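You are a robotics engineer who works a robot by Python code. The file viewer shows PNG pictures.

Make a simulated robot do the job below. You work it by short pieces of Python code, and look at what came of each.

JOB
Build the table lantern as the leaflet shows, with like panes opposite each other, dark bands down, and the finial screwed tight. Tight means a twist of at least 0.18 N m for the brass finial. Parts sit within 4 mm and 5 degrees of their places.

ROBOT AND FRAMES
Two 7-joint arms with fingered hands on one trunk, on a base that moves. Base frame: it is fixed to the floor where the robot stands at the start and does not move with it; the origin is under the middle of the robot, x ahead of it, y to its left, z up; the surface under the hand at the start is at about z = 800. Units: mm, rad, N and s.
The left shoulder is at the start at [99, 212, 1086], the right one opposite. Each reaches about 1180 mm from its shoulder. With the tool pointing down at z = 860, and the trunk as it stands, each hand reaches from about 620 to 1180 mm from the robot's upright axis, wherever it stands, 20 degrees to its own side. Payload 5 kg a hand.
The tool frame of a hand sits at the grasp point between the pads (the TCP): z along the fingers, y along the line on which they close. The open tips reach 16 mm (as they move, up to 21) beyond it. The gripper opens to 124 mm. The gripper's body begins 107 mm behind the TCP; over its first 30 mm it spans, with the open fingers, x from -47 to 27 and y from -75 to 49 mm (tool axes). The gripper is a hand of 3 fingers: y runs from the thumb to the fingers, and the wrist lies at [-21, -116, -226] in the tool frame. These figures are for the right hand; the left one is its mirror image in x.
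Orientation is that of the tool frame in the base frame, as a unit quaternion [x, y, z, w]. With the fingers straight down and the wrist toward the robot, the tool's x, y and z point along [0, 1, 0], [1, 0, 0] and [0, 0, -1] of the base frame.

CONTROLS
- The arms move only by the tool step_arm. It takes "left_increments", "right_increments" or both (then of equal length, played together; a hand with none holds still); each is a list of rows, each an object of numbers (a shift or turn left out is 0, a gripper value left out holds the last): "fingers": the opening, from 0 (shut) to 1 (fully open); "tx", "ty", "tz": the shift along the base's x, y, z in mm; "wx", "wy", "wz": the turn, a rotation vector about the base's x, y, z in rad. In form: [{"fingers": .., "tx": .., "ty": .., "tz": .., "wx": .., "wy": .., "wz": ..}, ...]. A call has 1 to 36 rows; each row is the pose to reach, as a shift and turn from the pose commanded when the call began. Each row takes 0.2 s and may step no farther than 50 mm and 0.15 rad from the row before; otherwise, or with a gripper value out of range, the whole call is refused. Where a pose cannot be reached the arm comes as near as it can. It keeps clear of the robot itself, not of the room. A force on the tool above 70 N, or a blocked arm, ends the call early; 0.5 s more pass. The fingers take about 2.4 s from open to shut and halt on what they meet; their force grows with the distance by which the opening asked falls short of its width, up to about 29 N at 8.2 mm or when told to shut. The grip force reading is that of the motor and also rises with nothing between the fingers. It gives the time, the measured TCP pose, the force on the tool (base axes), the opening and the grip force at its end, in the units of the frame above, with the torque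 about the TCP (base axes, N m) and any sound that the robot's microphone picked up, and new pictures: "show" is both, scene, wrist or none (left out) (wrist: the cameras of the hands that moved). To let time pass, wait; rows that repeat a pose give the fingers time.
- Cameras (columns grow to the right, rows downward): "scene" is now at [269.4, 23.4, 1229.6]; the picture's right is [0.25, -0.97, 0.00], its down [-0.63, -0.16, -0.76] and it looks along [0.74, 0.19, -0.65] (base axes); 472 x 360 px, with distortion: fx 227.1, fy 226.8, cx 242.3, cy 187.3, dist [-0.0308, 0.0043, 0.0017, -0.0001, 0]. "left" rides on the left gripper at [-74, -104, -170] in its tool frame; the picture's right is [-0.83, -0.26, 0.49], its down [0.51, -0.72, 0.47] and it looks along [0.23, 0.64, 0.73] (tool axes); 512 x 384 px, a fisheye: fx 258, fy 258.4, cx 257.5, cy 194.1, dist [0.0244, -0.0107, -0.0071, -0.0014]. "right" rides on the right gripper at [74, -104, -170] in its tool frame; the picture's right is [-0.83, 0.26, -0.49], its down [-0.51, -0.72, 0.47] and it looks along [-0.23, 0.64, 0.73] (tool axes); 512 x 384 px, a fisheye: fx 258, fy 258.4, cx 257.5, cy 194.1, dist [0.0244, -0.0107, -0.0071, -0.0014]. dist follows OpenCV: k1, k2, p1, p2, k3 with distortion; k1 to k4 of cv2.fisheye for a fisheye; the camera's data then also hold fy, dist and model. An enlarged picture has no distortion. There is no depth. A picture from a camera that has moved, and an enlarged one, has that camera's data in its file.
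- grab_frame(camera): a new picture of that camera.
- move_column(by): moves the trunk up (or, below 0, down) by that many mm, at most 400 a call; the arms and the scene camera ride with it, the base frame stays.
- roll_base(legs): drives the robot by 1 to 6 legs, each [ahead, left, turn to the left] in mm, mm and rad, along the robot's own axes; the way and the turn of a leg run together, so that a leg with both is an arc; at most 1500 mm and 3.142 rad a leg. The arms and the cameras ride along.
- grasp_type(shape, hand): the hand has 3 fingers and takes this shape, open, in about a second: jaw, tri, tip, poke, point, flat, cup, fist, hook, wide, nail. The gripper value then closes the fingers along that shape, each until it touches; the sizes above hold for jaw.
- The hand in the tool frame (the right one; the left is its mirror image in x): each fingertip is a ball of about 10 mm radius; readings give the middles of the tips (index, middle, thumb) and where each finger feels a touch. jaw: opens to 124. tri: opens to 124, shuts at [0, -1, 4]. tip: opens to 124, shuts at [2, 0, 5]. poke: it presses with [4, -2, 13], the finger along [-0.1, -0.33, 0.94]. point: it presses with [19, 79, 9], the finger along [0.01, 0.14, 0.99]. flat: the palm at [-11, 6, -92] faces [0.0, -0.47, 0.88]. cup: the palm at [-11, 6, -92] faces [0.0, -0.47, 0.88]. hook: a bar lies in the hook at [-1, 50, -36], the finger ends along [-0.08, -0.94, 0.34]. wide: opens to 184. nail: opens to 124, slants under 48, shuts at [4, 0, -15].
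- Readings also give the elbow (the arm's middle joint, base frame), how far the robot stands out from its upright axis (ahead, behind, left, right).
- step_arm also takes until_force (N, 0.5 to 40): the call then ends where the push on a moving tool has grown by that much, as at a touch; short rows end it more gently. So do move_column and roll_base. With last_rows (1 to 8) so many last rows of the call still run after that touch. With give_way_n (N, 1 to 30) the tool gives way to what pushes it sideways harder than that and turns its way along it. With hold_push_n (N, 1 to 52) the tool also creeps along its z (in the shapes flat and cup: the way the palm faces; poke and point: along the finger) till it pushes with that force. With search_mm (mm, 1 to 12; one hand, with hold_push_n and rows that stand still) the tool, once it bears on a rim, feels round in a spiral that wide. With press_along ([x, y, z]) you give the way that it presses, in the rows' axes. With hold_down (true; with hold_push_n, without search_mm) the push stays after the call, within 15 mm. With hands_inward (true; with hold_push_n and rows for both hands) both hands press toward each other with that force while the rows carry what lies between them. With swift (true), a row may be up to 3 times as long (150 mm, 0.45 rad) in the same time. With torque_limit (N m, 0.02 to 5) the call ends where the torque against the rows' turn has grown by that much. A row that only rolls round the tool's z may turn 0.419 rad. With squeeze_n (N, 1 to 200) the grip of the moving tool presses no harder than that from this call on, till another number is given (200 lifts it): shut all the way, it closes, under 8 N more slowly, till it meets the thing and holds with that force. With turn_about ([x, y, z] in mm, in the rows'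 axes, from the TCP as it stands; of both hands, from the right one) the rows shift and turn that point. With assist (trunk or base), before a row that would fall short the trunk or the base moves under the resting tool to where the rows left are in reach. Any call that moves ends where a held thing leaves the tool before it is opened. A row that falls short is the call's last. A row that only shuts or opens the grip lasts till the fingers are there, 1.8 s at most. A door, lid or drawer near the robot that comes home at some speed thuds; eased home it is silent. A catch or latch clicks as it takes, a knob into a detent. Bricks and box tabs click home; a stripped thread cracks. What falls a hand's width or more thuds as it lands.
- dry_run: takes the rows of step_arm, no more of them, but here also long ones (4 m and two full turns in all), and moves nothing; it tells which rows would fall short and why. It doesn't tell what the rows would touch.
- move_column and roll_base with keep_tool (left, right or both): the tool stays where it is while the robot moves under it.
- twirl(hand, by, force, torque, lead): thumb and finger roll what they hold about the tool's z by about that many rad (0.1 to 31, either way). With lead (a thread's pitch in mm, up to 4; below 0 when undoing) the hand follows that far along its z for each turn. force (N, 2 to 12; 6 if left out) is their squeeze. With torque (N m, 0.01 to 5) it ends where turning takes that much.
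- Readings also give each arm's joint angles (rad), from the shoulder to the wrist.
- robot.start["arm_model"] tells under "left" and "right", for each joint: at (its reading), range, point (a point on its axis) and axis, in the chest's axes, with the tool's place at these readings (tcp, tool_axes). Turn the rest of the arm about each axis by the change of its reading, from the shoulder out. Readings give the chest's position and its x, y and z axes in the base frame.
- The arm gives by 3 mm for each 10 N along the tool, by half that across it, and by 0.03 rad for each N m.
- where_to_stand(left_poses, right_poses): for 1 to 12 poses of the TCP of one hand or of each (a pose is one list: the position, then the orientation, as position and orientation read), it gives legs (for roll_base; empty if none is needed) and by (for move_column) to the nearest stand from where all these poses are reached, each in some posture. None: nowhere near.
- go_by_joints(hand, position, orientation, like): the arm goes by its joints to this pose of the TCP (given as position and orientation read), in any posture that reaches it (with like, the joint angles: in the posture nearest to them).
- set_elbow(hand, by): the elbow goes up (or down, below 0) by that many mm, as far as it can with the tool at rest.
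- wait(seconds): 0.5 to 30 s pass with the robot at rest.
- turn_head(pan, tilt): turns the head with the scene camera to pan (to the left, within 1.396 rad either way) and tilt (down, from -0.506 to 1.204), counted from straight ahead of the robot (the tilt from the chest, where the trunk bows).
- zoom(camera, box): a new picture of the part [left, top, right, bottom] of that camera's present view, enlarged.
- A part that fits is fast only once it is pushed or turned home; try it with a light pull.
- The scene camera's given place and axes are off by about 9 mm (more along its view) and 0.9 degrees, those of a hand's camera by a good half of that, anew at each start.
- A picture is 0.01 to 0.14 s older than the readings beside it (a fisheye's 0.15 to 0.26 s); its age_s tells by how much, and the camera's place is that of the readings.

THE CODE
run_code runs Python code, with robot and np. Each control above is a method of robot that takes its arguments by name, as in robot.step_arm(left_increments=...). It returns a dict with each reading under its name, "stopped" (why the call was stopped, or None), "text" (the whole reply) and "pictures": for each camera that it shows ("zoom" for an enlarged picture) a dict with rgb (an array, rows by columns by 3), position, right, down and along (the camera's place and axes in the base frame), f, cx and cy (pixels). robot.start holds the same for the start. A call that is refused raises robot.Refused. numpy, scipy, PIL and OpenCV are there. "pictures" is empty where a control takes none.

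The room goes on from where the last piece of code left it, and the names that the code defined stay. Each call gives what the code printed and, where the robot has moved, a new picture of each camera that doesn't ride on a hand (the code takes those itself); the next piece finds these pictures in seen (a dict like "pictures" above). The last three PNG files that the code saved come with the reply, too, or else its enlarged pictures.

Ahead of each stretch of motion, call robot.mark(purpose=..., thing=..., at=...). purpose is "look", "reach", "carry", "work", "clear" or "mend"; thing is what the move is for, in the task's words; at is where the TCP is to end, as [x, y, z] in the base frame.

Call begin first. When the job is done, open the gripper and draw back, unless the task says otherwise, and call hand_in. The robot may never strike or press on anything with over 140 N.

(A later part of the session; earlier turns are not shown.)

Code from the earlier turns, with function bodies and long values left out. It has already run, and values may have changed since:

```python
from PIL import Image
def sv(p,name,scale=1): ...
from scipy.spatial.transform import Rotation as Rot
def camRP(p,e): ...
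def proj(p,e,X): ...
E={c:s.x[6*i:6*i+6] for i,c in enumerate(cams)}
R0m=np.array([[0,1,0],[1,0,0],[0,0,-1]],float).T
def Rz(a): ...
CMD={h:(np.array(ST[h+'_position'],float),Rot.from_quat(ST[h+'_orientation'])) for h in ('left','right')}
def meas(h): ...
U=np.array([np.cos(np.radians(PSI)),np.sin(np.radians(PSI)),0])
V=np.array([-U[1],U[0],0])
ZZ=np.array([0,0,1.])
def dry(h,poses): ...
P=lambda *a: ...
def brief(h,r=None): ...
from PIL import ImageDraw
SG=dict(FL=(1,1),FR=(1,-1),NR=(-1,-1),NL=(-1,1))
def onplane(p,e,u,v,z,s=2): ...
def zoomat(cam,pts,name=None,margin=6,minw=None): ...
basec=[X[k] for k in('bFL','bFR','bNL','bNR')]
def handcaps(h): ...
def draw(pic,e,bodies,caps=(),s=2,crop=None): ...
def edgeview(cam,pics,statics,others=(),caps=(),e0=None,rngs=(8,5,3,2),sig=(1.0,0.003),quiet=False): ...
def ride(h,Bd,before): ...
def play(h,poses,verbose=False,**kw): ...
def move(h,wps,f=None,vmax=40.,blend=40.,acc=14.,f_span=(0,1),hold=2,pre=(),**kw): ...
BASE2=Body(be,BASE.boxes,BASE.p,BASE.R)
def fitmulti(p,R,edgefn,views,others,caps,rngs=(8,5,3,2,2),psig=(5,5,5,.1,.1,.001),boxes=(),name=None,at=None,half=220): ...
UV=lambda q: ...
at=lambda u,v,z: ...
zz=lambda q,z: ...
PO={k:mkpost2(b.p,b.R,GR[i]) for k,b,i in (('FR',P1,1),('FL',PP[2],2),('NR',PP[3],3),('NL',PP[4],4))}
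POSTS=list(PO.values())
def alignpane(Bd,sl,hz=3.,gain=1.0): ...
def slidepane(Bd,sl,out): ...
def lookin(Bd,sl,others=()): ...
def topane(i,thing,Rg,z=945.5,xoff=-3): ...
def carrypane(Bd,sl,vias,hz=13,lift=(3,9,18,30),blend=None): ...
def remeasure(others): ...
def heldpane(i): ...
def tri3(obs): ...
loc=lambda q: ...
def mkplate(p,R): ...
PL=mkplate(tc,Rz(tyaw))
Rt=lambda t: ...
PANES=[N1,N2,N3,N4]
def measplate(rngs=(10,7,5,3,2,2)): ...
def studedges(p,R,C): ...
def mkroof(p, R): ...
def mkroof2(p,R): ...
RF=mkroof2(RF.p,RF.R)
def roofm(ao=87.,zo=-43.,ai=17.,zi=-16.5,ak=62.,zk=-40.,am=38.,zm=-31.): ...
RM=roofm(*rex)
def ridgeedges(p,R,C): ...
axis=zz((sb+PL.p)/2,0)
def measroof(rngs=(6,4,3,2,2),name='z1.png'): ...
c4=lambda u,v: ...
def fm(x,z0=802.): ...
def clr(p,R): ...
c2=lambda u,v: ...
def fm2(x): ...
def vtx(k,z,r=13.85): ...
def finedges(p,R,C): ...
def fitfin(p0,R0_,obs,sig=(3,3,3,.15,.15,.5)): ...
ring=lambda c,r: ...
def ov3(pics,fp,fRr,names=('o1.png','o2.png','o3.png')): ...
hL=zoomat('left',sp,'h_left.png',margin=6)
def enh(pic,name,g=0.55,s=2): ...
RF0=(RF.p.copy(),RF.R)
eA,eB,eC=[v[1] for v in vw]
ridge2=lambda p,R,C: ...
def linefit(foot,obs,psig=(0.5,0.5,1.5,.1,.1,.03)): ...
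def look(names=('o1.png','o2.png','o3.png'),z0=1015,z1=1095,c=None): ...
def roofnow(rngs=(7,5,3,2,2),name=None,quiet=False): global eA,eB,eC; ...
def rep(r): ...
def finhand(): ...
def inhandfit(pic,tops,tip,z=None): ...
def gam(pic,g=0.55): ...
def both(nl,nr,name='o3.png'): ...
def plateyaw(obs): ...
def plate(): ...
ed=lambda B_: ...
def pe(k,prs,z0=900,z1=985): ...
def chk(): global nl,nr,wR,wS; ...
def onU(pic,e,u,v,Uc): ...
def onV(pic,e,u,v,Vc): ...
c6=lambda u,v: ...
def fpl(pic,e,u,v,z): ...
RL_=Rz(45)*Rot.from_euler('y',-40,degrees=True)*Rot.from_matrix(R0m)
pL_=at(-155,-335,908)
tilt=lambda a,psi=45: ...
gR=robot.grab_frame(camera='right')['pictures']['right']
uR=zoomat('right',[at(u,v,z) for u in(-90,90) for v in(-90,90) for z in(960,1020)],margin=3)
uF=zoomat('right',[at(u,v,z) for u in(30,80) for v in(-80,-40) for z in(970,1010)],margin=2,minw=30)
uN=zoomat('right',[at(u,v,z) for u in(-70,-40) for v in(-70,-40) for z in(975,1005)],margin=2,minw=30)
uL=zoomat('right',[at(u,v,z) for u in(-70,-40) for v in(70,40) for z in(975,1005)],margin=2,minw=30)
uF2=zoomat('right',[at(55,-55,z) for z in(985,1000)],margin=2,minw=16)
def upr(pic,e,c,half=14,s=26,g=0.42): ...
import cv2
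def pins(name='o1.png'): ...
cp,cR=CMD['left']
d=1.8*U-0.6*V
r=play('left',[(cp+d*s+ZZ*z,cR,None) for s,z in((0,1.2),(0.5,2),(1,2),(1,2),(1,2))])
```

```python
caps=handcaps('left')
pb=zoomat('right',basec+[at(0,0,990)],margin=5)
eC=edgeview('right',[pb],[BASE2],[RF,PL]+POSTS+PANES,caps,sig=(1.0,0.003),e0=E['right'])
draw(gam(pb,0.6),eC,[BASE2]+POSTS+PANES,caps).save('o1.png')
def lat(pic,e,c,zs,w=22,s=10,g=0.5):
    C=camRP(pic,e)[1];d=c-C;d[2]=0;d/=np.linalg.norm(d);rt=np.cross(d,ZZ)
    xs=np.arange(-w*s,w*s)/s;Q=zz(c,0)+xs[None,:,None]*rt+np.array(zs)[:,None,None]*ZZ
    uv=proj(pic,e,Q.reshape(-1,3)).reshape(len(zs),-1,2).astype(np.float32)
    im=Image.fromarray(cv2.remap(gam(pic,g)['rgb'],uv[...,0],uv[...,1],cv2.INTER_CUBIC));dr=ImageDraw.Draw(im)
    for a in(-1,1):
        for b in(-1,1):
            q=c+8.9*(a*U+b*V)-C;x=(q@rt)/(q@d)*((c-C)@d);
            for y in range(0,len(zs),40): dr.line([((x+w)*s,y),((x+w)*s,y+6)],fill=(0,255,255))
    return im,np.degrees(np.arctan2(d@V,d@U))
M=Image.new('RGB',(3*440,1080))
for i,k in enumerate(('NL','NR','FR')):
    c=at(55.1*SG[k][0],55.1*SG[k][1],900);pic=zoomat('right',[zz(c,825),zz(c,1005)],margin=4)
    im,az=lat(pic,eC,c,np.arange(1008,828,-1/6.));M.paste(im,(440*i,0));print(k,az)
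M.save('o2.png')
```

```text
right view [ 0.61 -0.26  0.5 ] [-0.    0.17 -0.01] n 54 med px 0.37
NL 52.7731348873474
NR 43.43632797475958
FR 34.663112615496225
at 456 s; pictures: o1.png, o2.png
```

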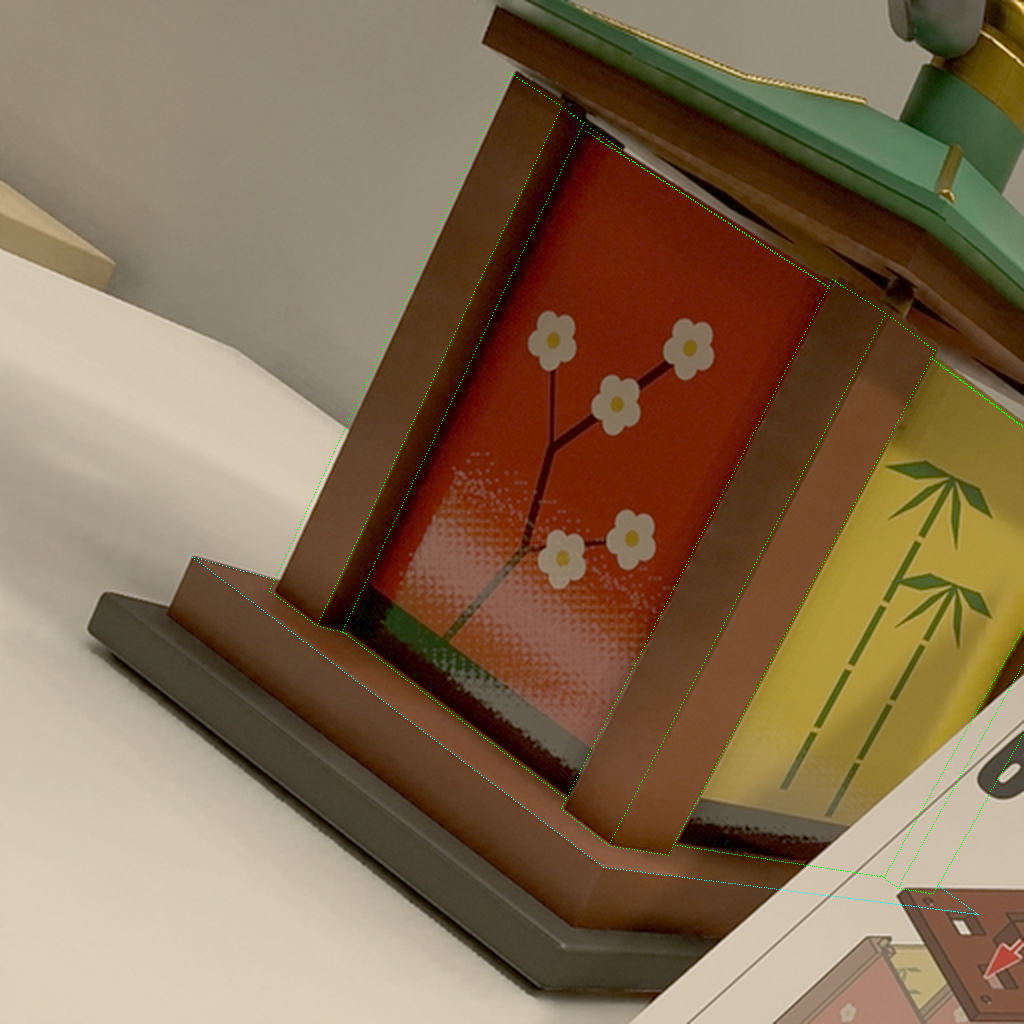

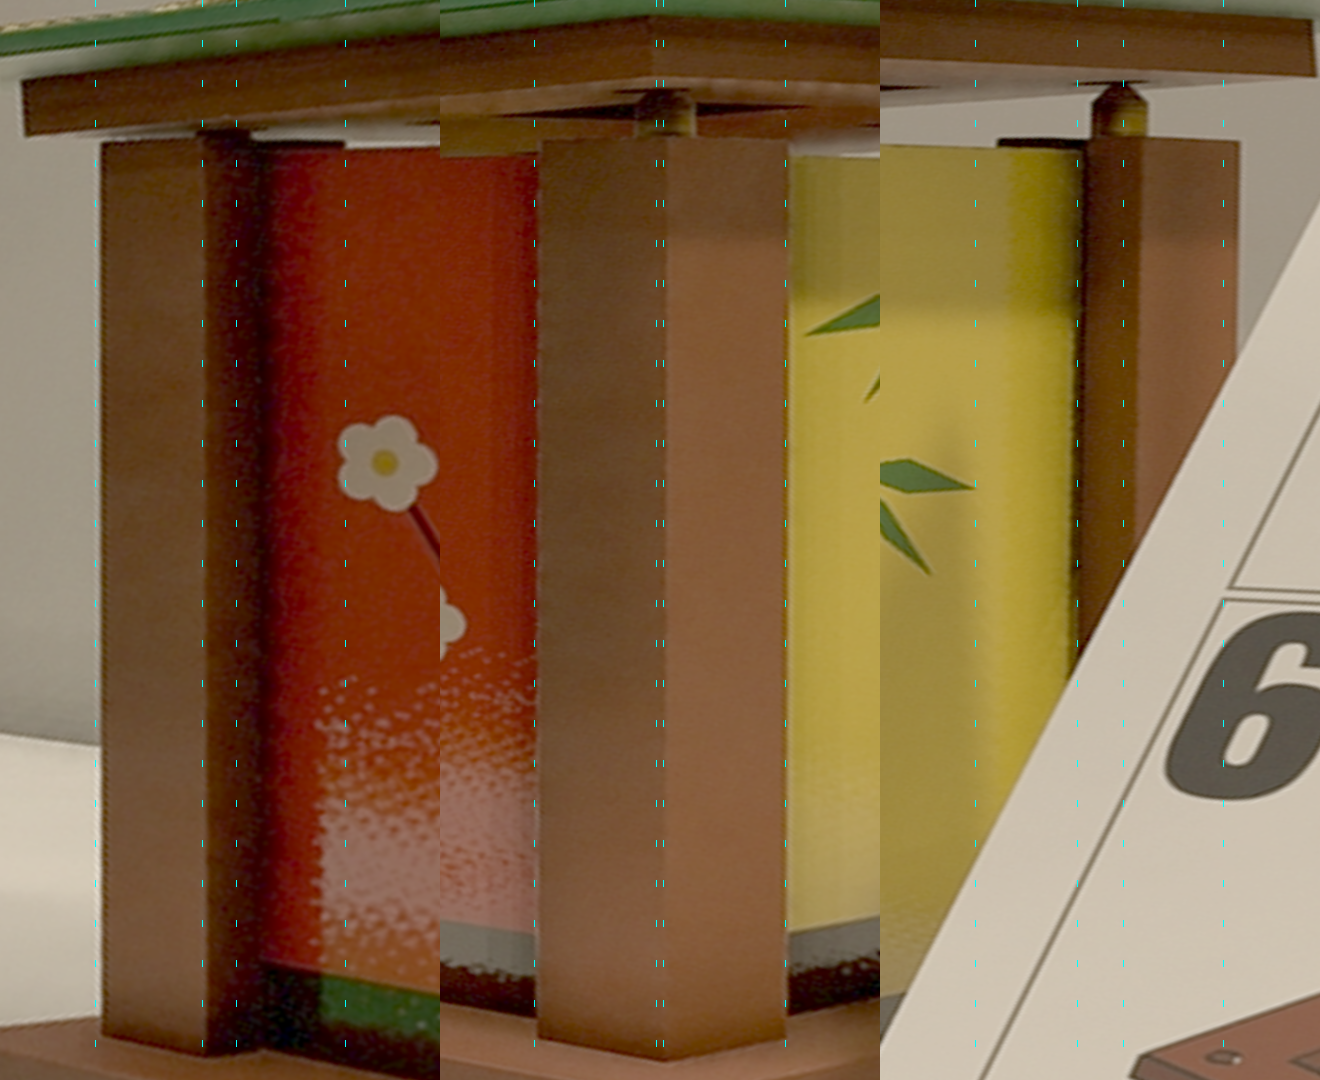

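```python
def pinsm(name='o1.png'):
    global eC
    pb=zoomat('right',basec+[at(0,0,990)],margin=5)
    eC=edgeview('right',[pb],[BASE2,PO['NL'],PO['NR']],[RF,PL,PO['FR'],PO['FL']]+PANES,handcaps('left'),sig=(1.0,0.003),e0=E['right'],quiet=True)
    M=Image.new('RGB',(3*624,480))
    for i,(a,b) in enumerate(((-1,1),(-1,-1),(1,-1))):
        c=at(55.1*a,55.1*b,988);pic=zoomat('right',[c],margin=2,minw=30)
        im,az=lat(pic,eC,c,np.arange(1012,1012-480/13.,-1/13.)[:480],w=24,s=13,g=0.42);M.paste(im,(624*i,0))
    M.save(name)
cp,cR=CMD['left'];b4=meas('left')
r=play('left',[(cp+ZZ*z,cR,None) for z in(1.2,2.4,3.5,3.5,3.5,3.5)]);rep(r)
pinsm('o1.png')
nl=zoomat('scene',[at(-52,52,990)+d for d in(P(0,40,22),P(0,-32,-22))],margin=1,minw=30)
nr=zoomat('scene',[at(-52,-52,990)+d for d in(P(0,32,22),P(0,-40,-22))],margin=1,minw=30)
M=Image.new('RGB',(1888,714));M.paste(enh(nl,None),(0,0));M.paste(enh(nr,None),(944,0));M.save('o3.png')
```

```text
left_touch: [[-3.5, 12.9, 4.5], -, [-0.1, -14.8, 3.1]]
left t 457.0 pos [ 898.2  244.7 1069.4] err [0.57 1.75 0.01] roterr(deg) [ 0.09 -0.12 -0.01] F [0.4, -0.6, -5.2] T [0.02, -0.02, -0.01] open 19.6 gf 10.2 stopped None
   tips [[-2.5, 19.6, 5.5], [12.1, -3.3, -72.2], [-0.9, -21.3, 3.8]] touch [[-3.5, 12.9, 4.5], None, [-0.1, -14.8, 3.1]] meanF [-0.1, 0.37, -4.43]
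at 457 s; pictures: scene, o1.png, o3.png
```

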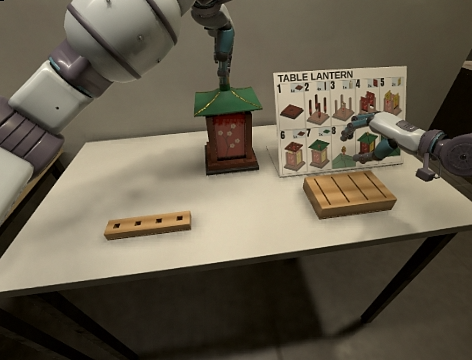

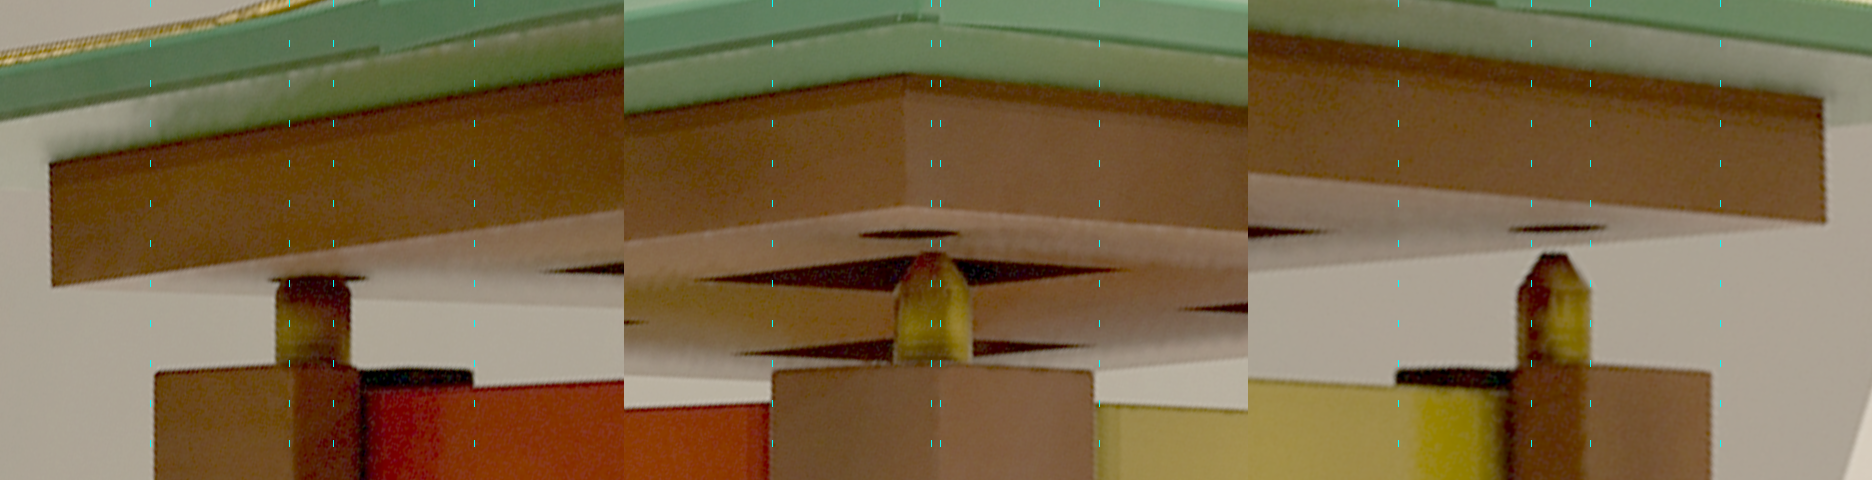

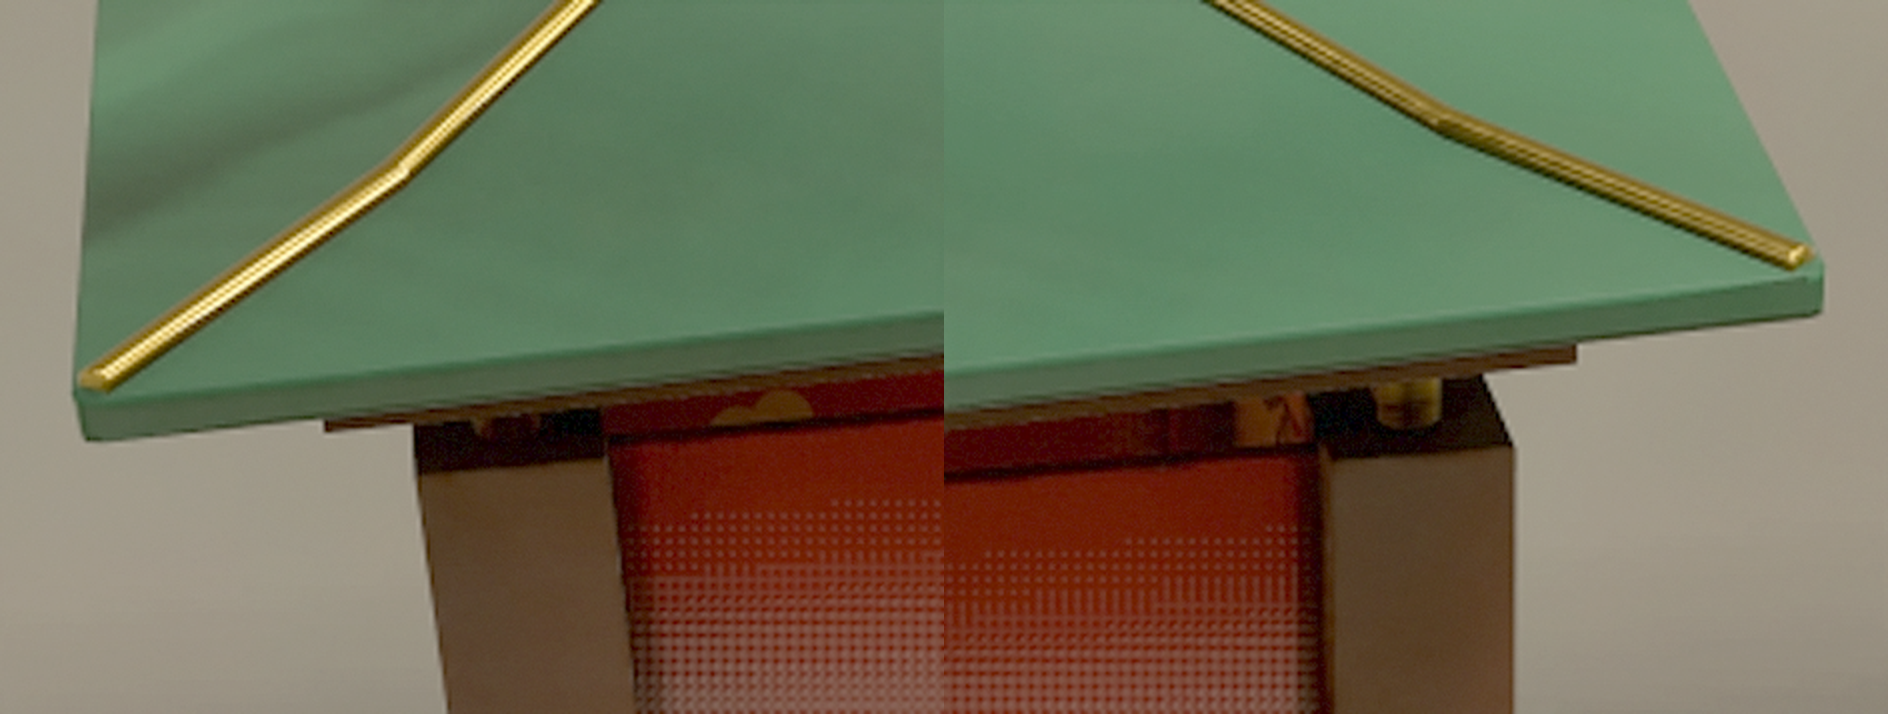

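```python
cp,cR=CMD['left']
r=play('left',[(cp,Rz(a)*cR,None) for a in(0.3,0.7,1.1,1.45,1.45,1.45,1.45,1.45)]);rep(r)
def scn(name='o3.png'):
    global nl,nr
    nl=zoomat('scene',[at(-52,52,990)+d for d in(P(0,40,22),P(0,-32,-22))],margin=1,minw=30)
    nr=zoomat('scene',[at(-52,-52,990)+d for d in(P(0,32,22),P(0,-40,-22))],margin=1,minw=30)
    M=Image.new('RGB',(1888,714));M.paste(enh(nl,None),(0,0));M.paste(enh(nr,None),(944,0));M.save(name)
pinsm('o1.png');scn()
```

```text
left_touch: [[-3.0, 13.2, 4.8], -, [-0.2, -14.0, 3.1]]
left t 458.7 pos [ 898.   245.1 1068.1] err [ 0.37  2.15 -1.29] roterr(deg) [ 0.07  0.02 -0.31] F [0.0, 0.3, -5.4] T [0.0, 0.04, -0.01] open 19.6 gf 9.4 stopped None
   tips [[-2.5, 19.6, 5.5], [12.1, -3.3, -72.2], [-0.9, -21.3, 3.8]] touch [[-3.0, 13.2, 4.8], None, [-0.2, -14.0, 3.1]] meanF [-0.18, -0.2, -4.53]
at 459 s; pictures: scene, o1.png, o3.png
```

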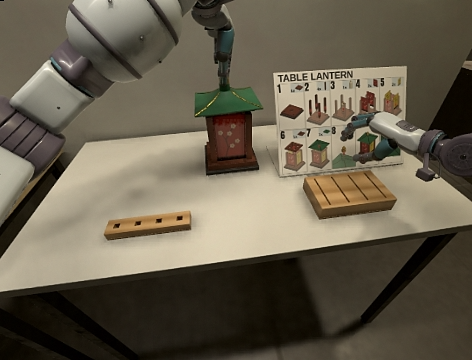

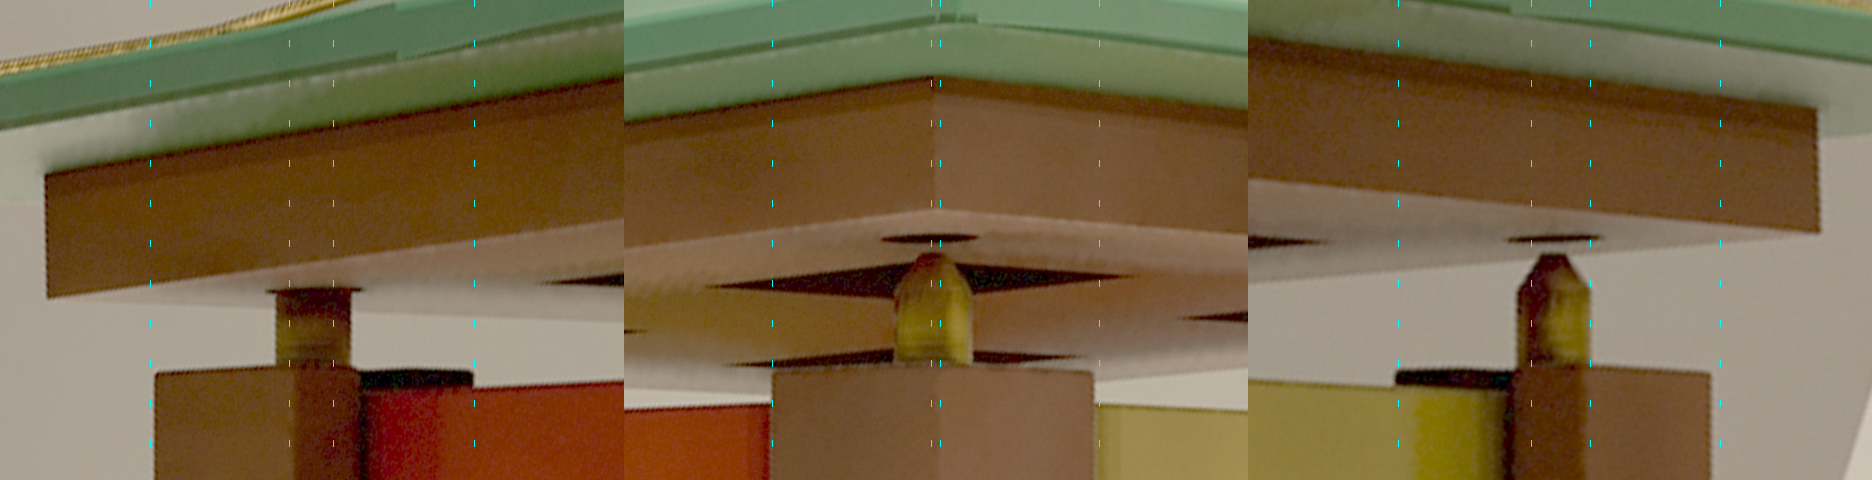

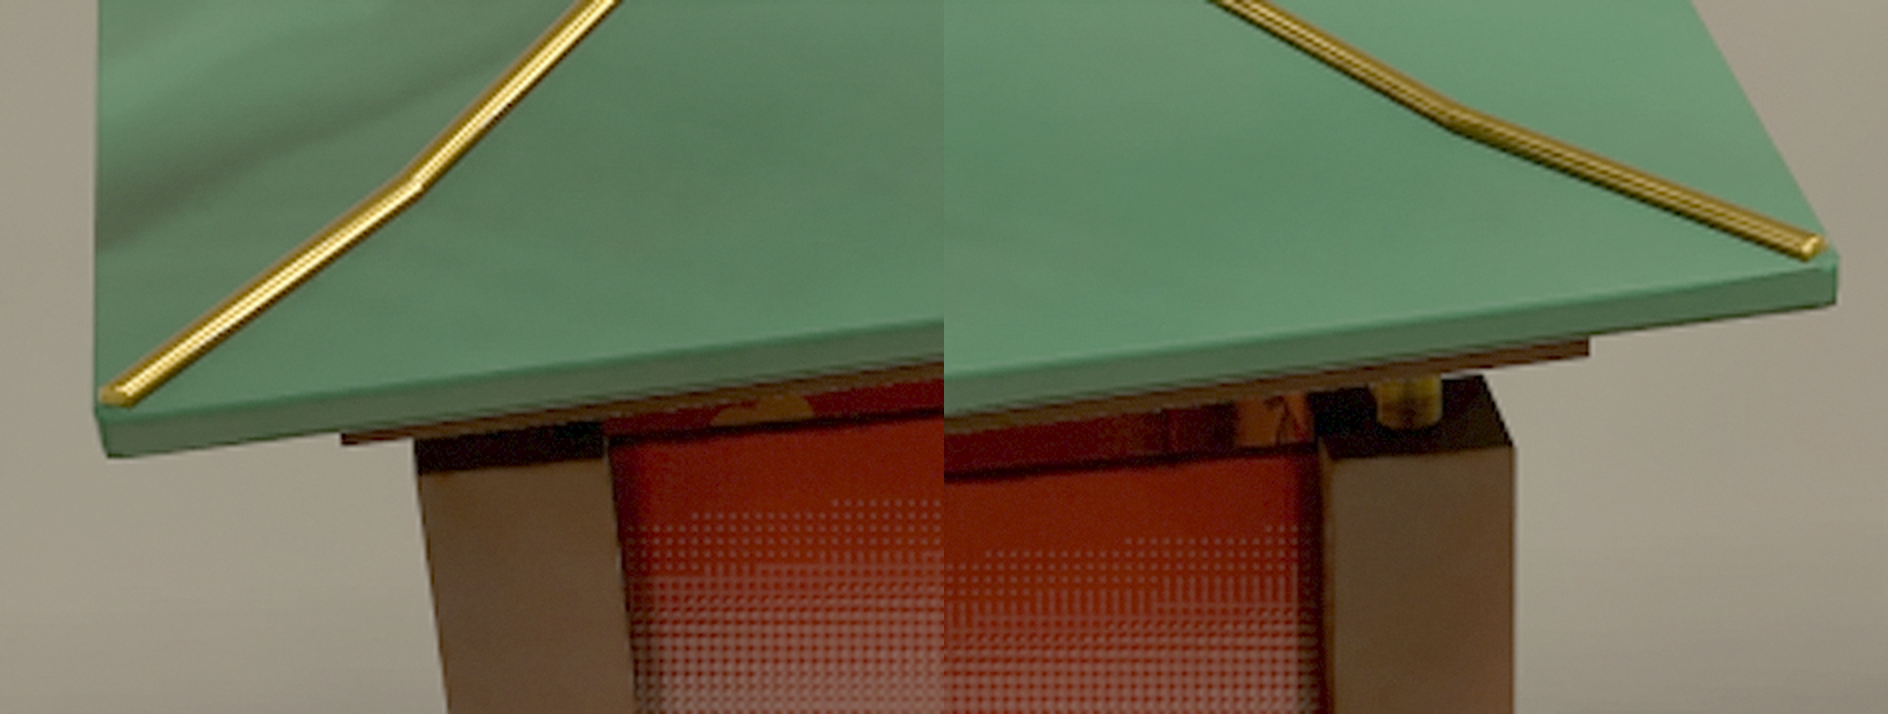

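```python
cp,cR=CMD['left'];b4=meas('left')
r=play('left',[(cp-ZZ*z,cR,None) for z in(0.5,1.2,2,3,4,5.5,7,8,9,10,11,12,13,13)],until_force=12);rep(r)
print('went',b4[0]-meas('left')[0]);ride('left',RF,b4)
pinsm('o1.png');scn()
uR=zoomat('right',[at(u,v,z) for u in(-90,90) for v in(-90,90) for z in(900,1060)],margin=3);enh(uR,'o2.png',0.6)
```

```text
left_touch: [[-3.2, 12.8, 4.9], -, [0.1, -13.3, 3.3]]
left t 461.7 pos [ 897.6  243.2 1058.7] err [-0.03  0.25  2.31] roterr(deg) [ 0.09 -0.14 -0.31] F [1.6, -0.3, 3.3] T [-0.02, 0.0, 0.03] open 20.0 gf 10.4 stopped None
   tips [[-2.5, 19.6, 5.5], [12.1, -3.3, -72.2], [-0.7, -21.5, 3.8]] touch [[-3.2, 12.8, 4.9], None, [0.1, -13.3, 3.3]] meanF [-0.18, -0.2, -4.53]
went [0.4 1.9 9.4]
at 462 s; pictures: scene, o1.png, o3.png, o2.png
```

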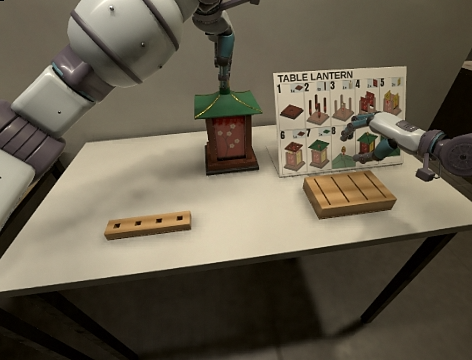

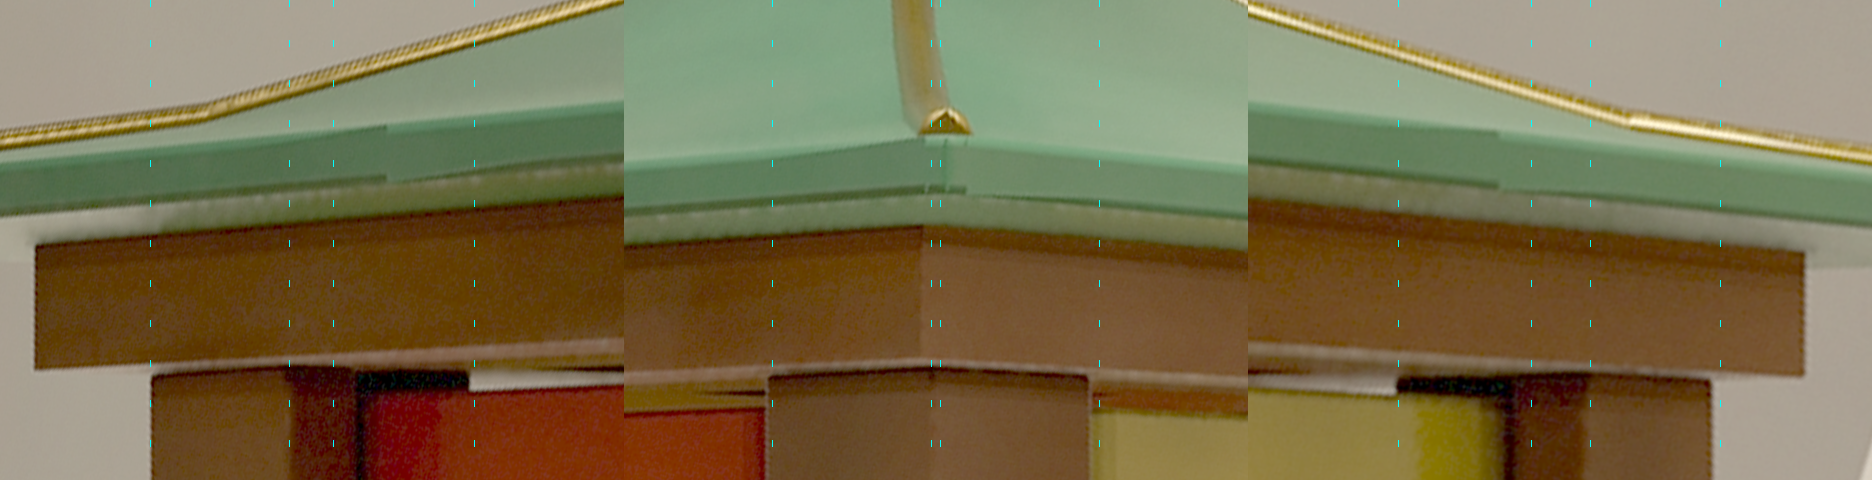

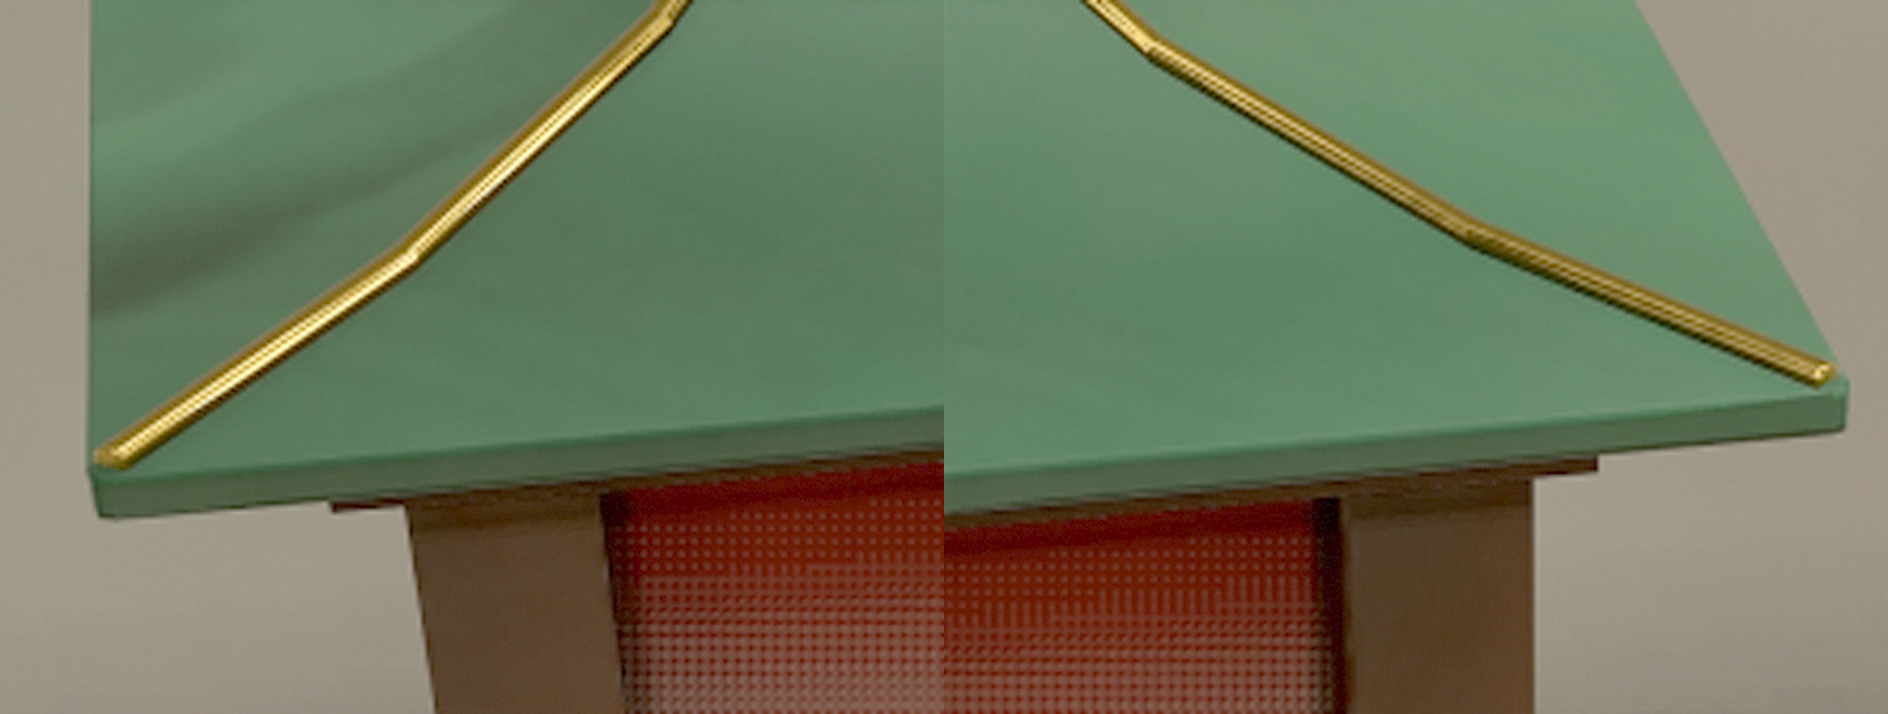

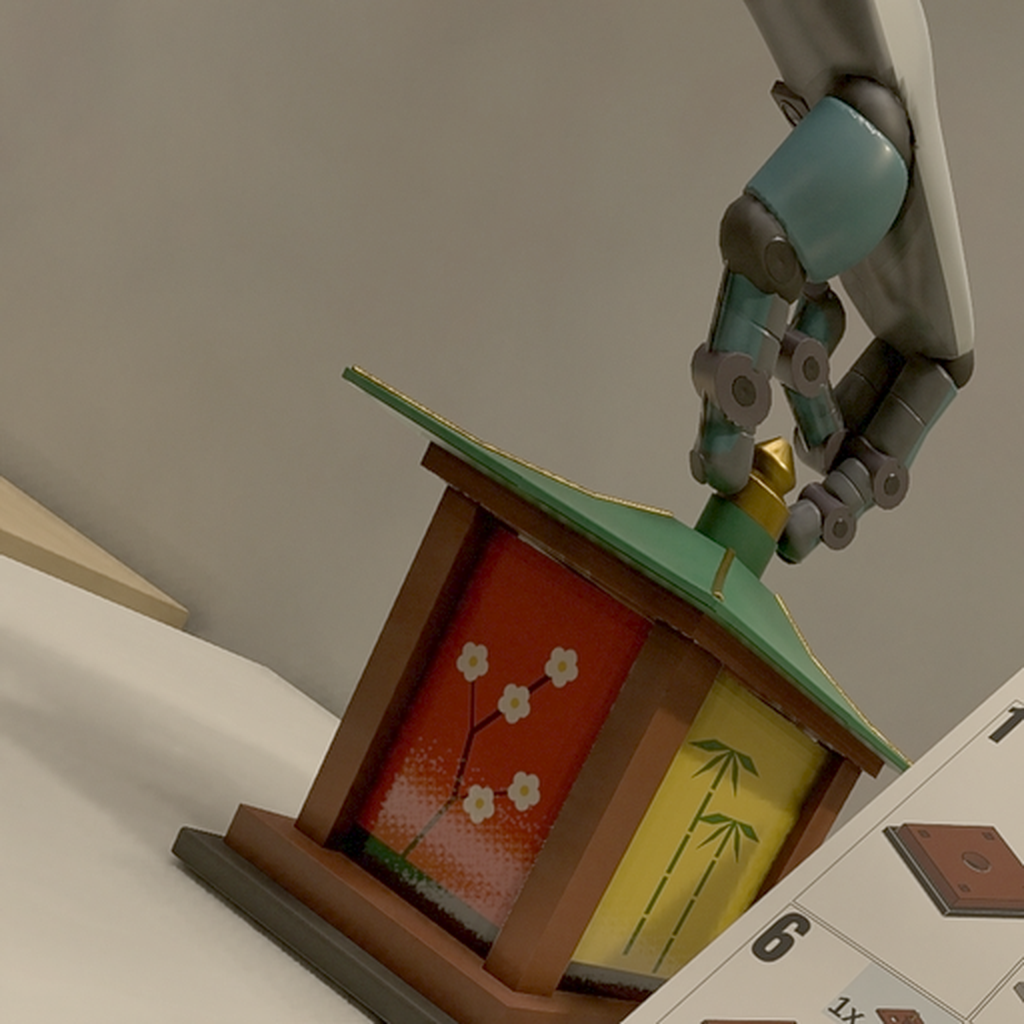

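```python
def relyaw(pic,tops,ridges,e=None):
    """finial yaw on the roof (mod 30) from one hand-camera picture"""
    e=E['left'] if e is None else e
    z0=1045.
    R_={k:onplane(pic,e,*uv,z0+RM[k][2]) for k,uv in ridges.items()}
    ks=list(R_);A=np.array([RM[k][:2] for k in ks]);B=np.array([R_[k][:2] for k in ks]);A=A-A.mean(0);B=B-B.mean(0)
    yr=np.degrees(np.arctan2((A[:,0]*B[:,1]-A[:,1]*B[:,0]).sum(),(A*B).sum()))
    Q=np.array([onplane(pic,e,*uv,z0+14)[:2] for uv in tops]);A=np.array([vtx(k,0)[:2] for k in range(len(tops))]);A=A-A.mean(0);B=Q-Q.mean(0)
    yf=np.degrees(np.arctan2((A[:,0]*B[:,1]-A[:,1]*B[:,0]).sum(),(A*B).sum()))
    print('roof yaw',round(yr,2),'finial on roof',round((yf-yr+15)%30-15,2));return yf-yr
relyaw(hL,[(514,392),(555,418),(572,472),(562,534),(526,588),(470,625)],{'iFR':(634,420),'iNR':(776,600),'mFR':(712,276)})
def roof2(name=None):
    global eA,eB
    caps=handcaps('left')+handcaps('right');vw=[]
    rp=[RF.p+RF.R.apply([95*a,95*b,-46]) for a,b in SG.values()]
    for cam,e0 in(('left',E['left']),('scene',eB)):
        pb=zoomat(cam,basec,margin=5);pr=zoomat(cam,rp+[RF.p+[0,0,30]],margin=5)
        vw.append((pr,edgeview(cam,[pb],[BASE2],[RF,PL]+POSTS+PANES,caps,sig=(0.7,0.001) if cam!='scene' else (0.3,0.0005),e0=e0,quiet=True)))
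    eA,eB=[v[1] for v in vw]
    RF.p,RF.R=fitmulti(RF.p,RF.R,ridge2,vw,[],caps,rngs=(10,7,5,3,2,2),psig=(8,8,8,.1,.1,.1),boxes=[((-11,-11,-20),(11,11,30))],name=name,at=RF.p-[0,0,25],half=330)
    print('knob top off its seat U,V,z',UV(RF.p)-UV(RF0[0]));return vw
RF.R=Rz(23.8);RF.p=zz(RF.p,1044)
vw=roof2('o2.png');plate()
kL=zoomat('left',[RF.p+[dx,dy,dz] for dx in(-30,30) for dy in(-30,30) for dz in(-30,50)],margin=3);enh(kL,'o1.png',0.7)
```

```text
roof yaw 19.73 finial on roof 1.3
pos [ 897.76  244.52 1045.16] sd [0.17 0.12 0.09] yaw 23.1 lean U,V [-0.27  0.18] sd [0.08 0.06 0.11] n [269, 361] med 0.43
knob top off its seat U,V,z [-1.02  1.17  1.28]
   FL hole mouth - pin [-0.59  1.4   1.33]
   FR hole mouth - pin [-1.4   1.4   1.82]
   NR hole mouth - pin [-1.4   2.22  1.35]
   NL hole mouth - pin [-0.58  2.21  0.86]
  plate yaw 22.47579016774059
at 462 s; pictures: o2.png, o1.png
```

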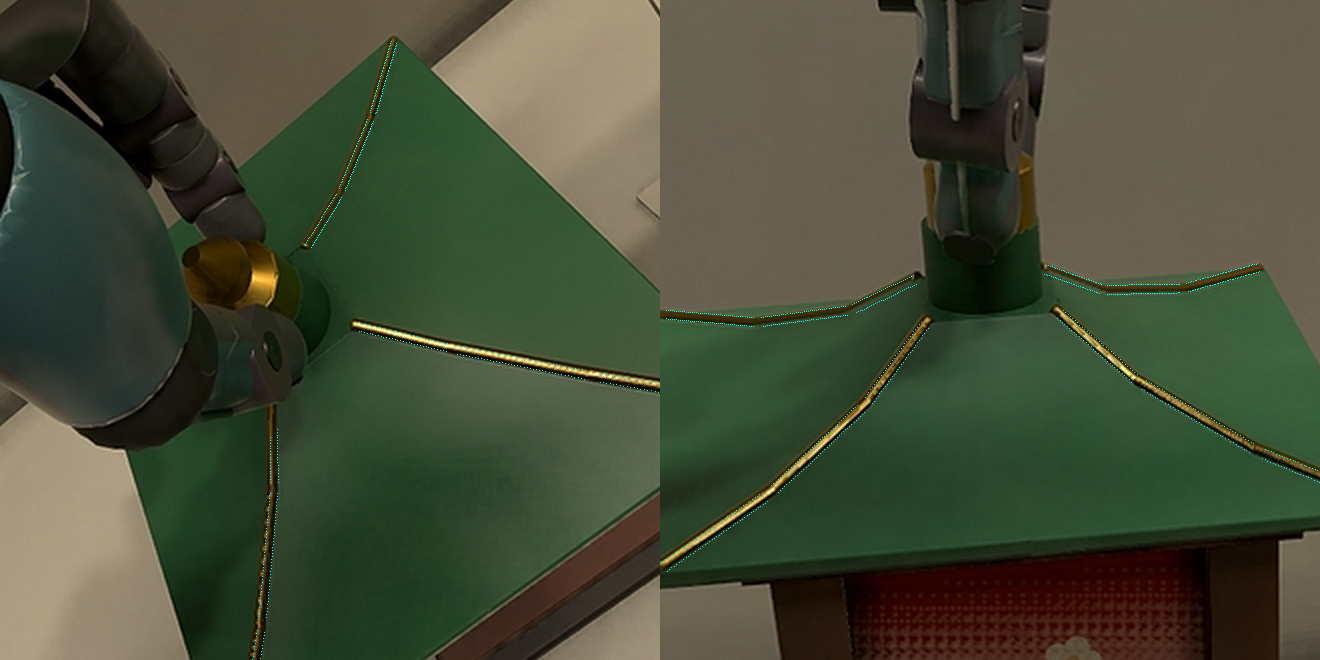

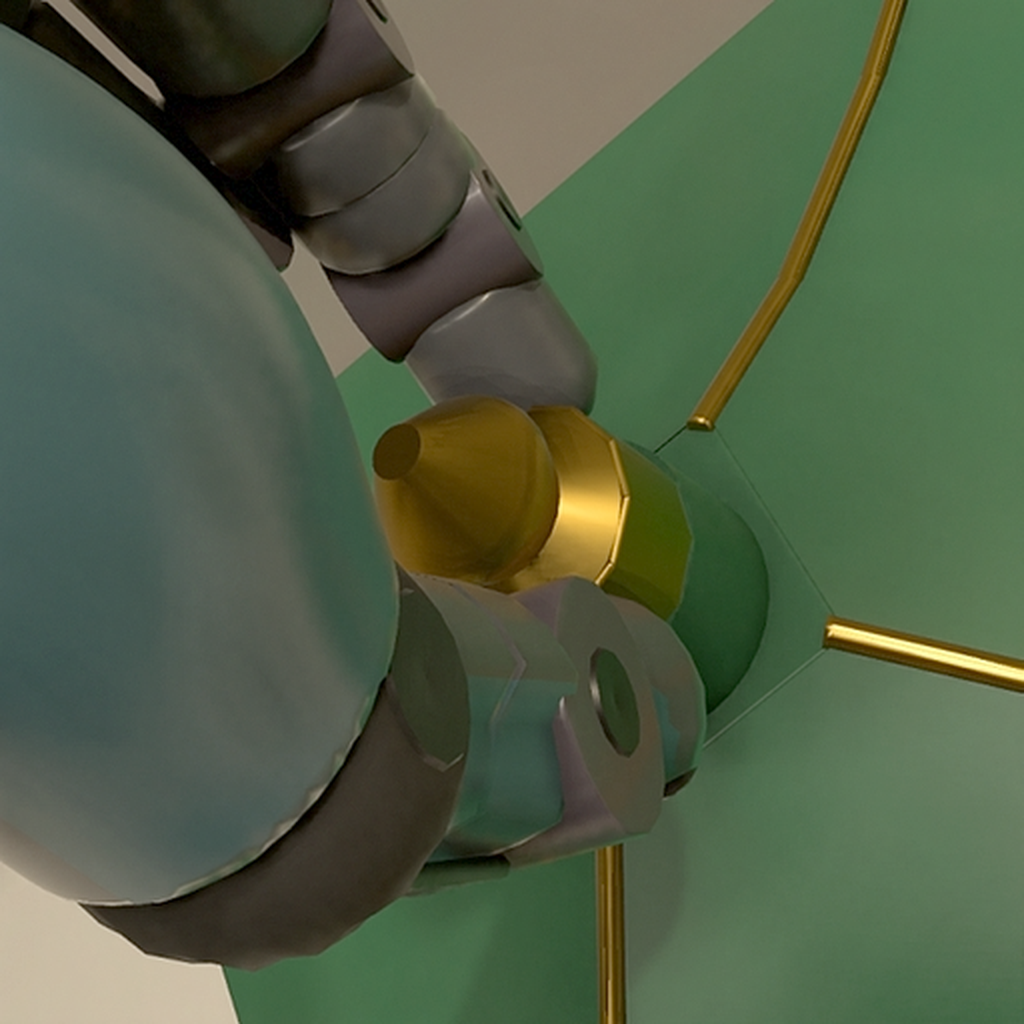

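```python
cp,cR=CMD['left']
r=play('left',[(cp+ZZ*z,cR,f) for z,f in((1.5,0.),(2.0,26/124),(2.0,33/124),(2.0,33/124),(2.0,33/124),(2.0,33/124))]);rep(r)
vw=roof2();plate()
pinsm('o1.png');scn()
kL=zoomat('left',[RF.p+[dx,dy,dz] for dx in(-30,30) for dy in(-30,30) for dz in(-30,50)],margin=3);enh(kL,'o2.png',0.7)
psR=22.9+45;RP=tilt(45,psR);tipq=at(-47,-33,1010)
pP_=tipq-RP.apply([4,-2,13])
print('TCP',UV(pP_),'cam',UV(pP_+RP.apply([74,-104,-170])),'wrist',UV(pP_+RP.apply([-21,-116,-226])))
print(dry('right',[(at(-175,-260,990),tilt(42,50)),(at(-100,-90,1060),RP),(pP_+[0,0,25],RP),(pP_,RP)]))
```

```text
left t 463.8 pos [ 897.5  244.1 1057. ] err [-0.13  1.15 -1.39] roterr(deg) [ 0.07  0.02 -0.31] F [-0.6, 0.7, -0.6] T [0.0, -0.03, 0.01] open 31.3 gf 0.1 stopped None
   tips [[-0.4, 25.7, 4.9], [12.3, -4.9, -56.9], [0.2, -28.0, 4.3]] touch None meanF [0.11, 0.21, -0.11]
pos [ 898.69  244.03 1045.03] sd [0.16 0.11 0.09] yaw 23.22 lean U,V [-0.26  0.22] sd [0.08 0.07 0.11] n [261, 362] med 0.44
knob top off its seat U,V,z [-0.35  0.36  1.16]
   FL hole mouth - pin [-0.05  0.66  1.15]
   FR hole mouth - pin [-0.64  0.66  1.72]
   NR hole mouth - pin [-0.63  1.24  1.29]
   NL hole mouth - pin [-0.05  1.24  0.72]
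  plate yaw 22.59760806710594
TCP [ -49.67  -41.33 1020.61] cam [-239.   -126.   1067.28] wrist [-205.82 -227.18 1098.39]
every row is in reach
right fingertips at the last pose, as now bent (base frame): [[872.0, 213.0, 1036.0], [894.0, 205.0, 1035.0], [863.0, 167.0, 990.0]]
at 464 s; pictures: scene, o1.png, o3.png, o2.png
```

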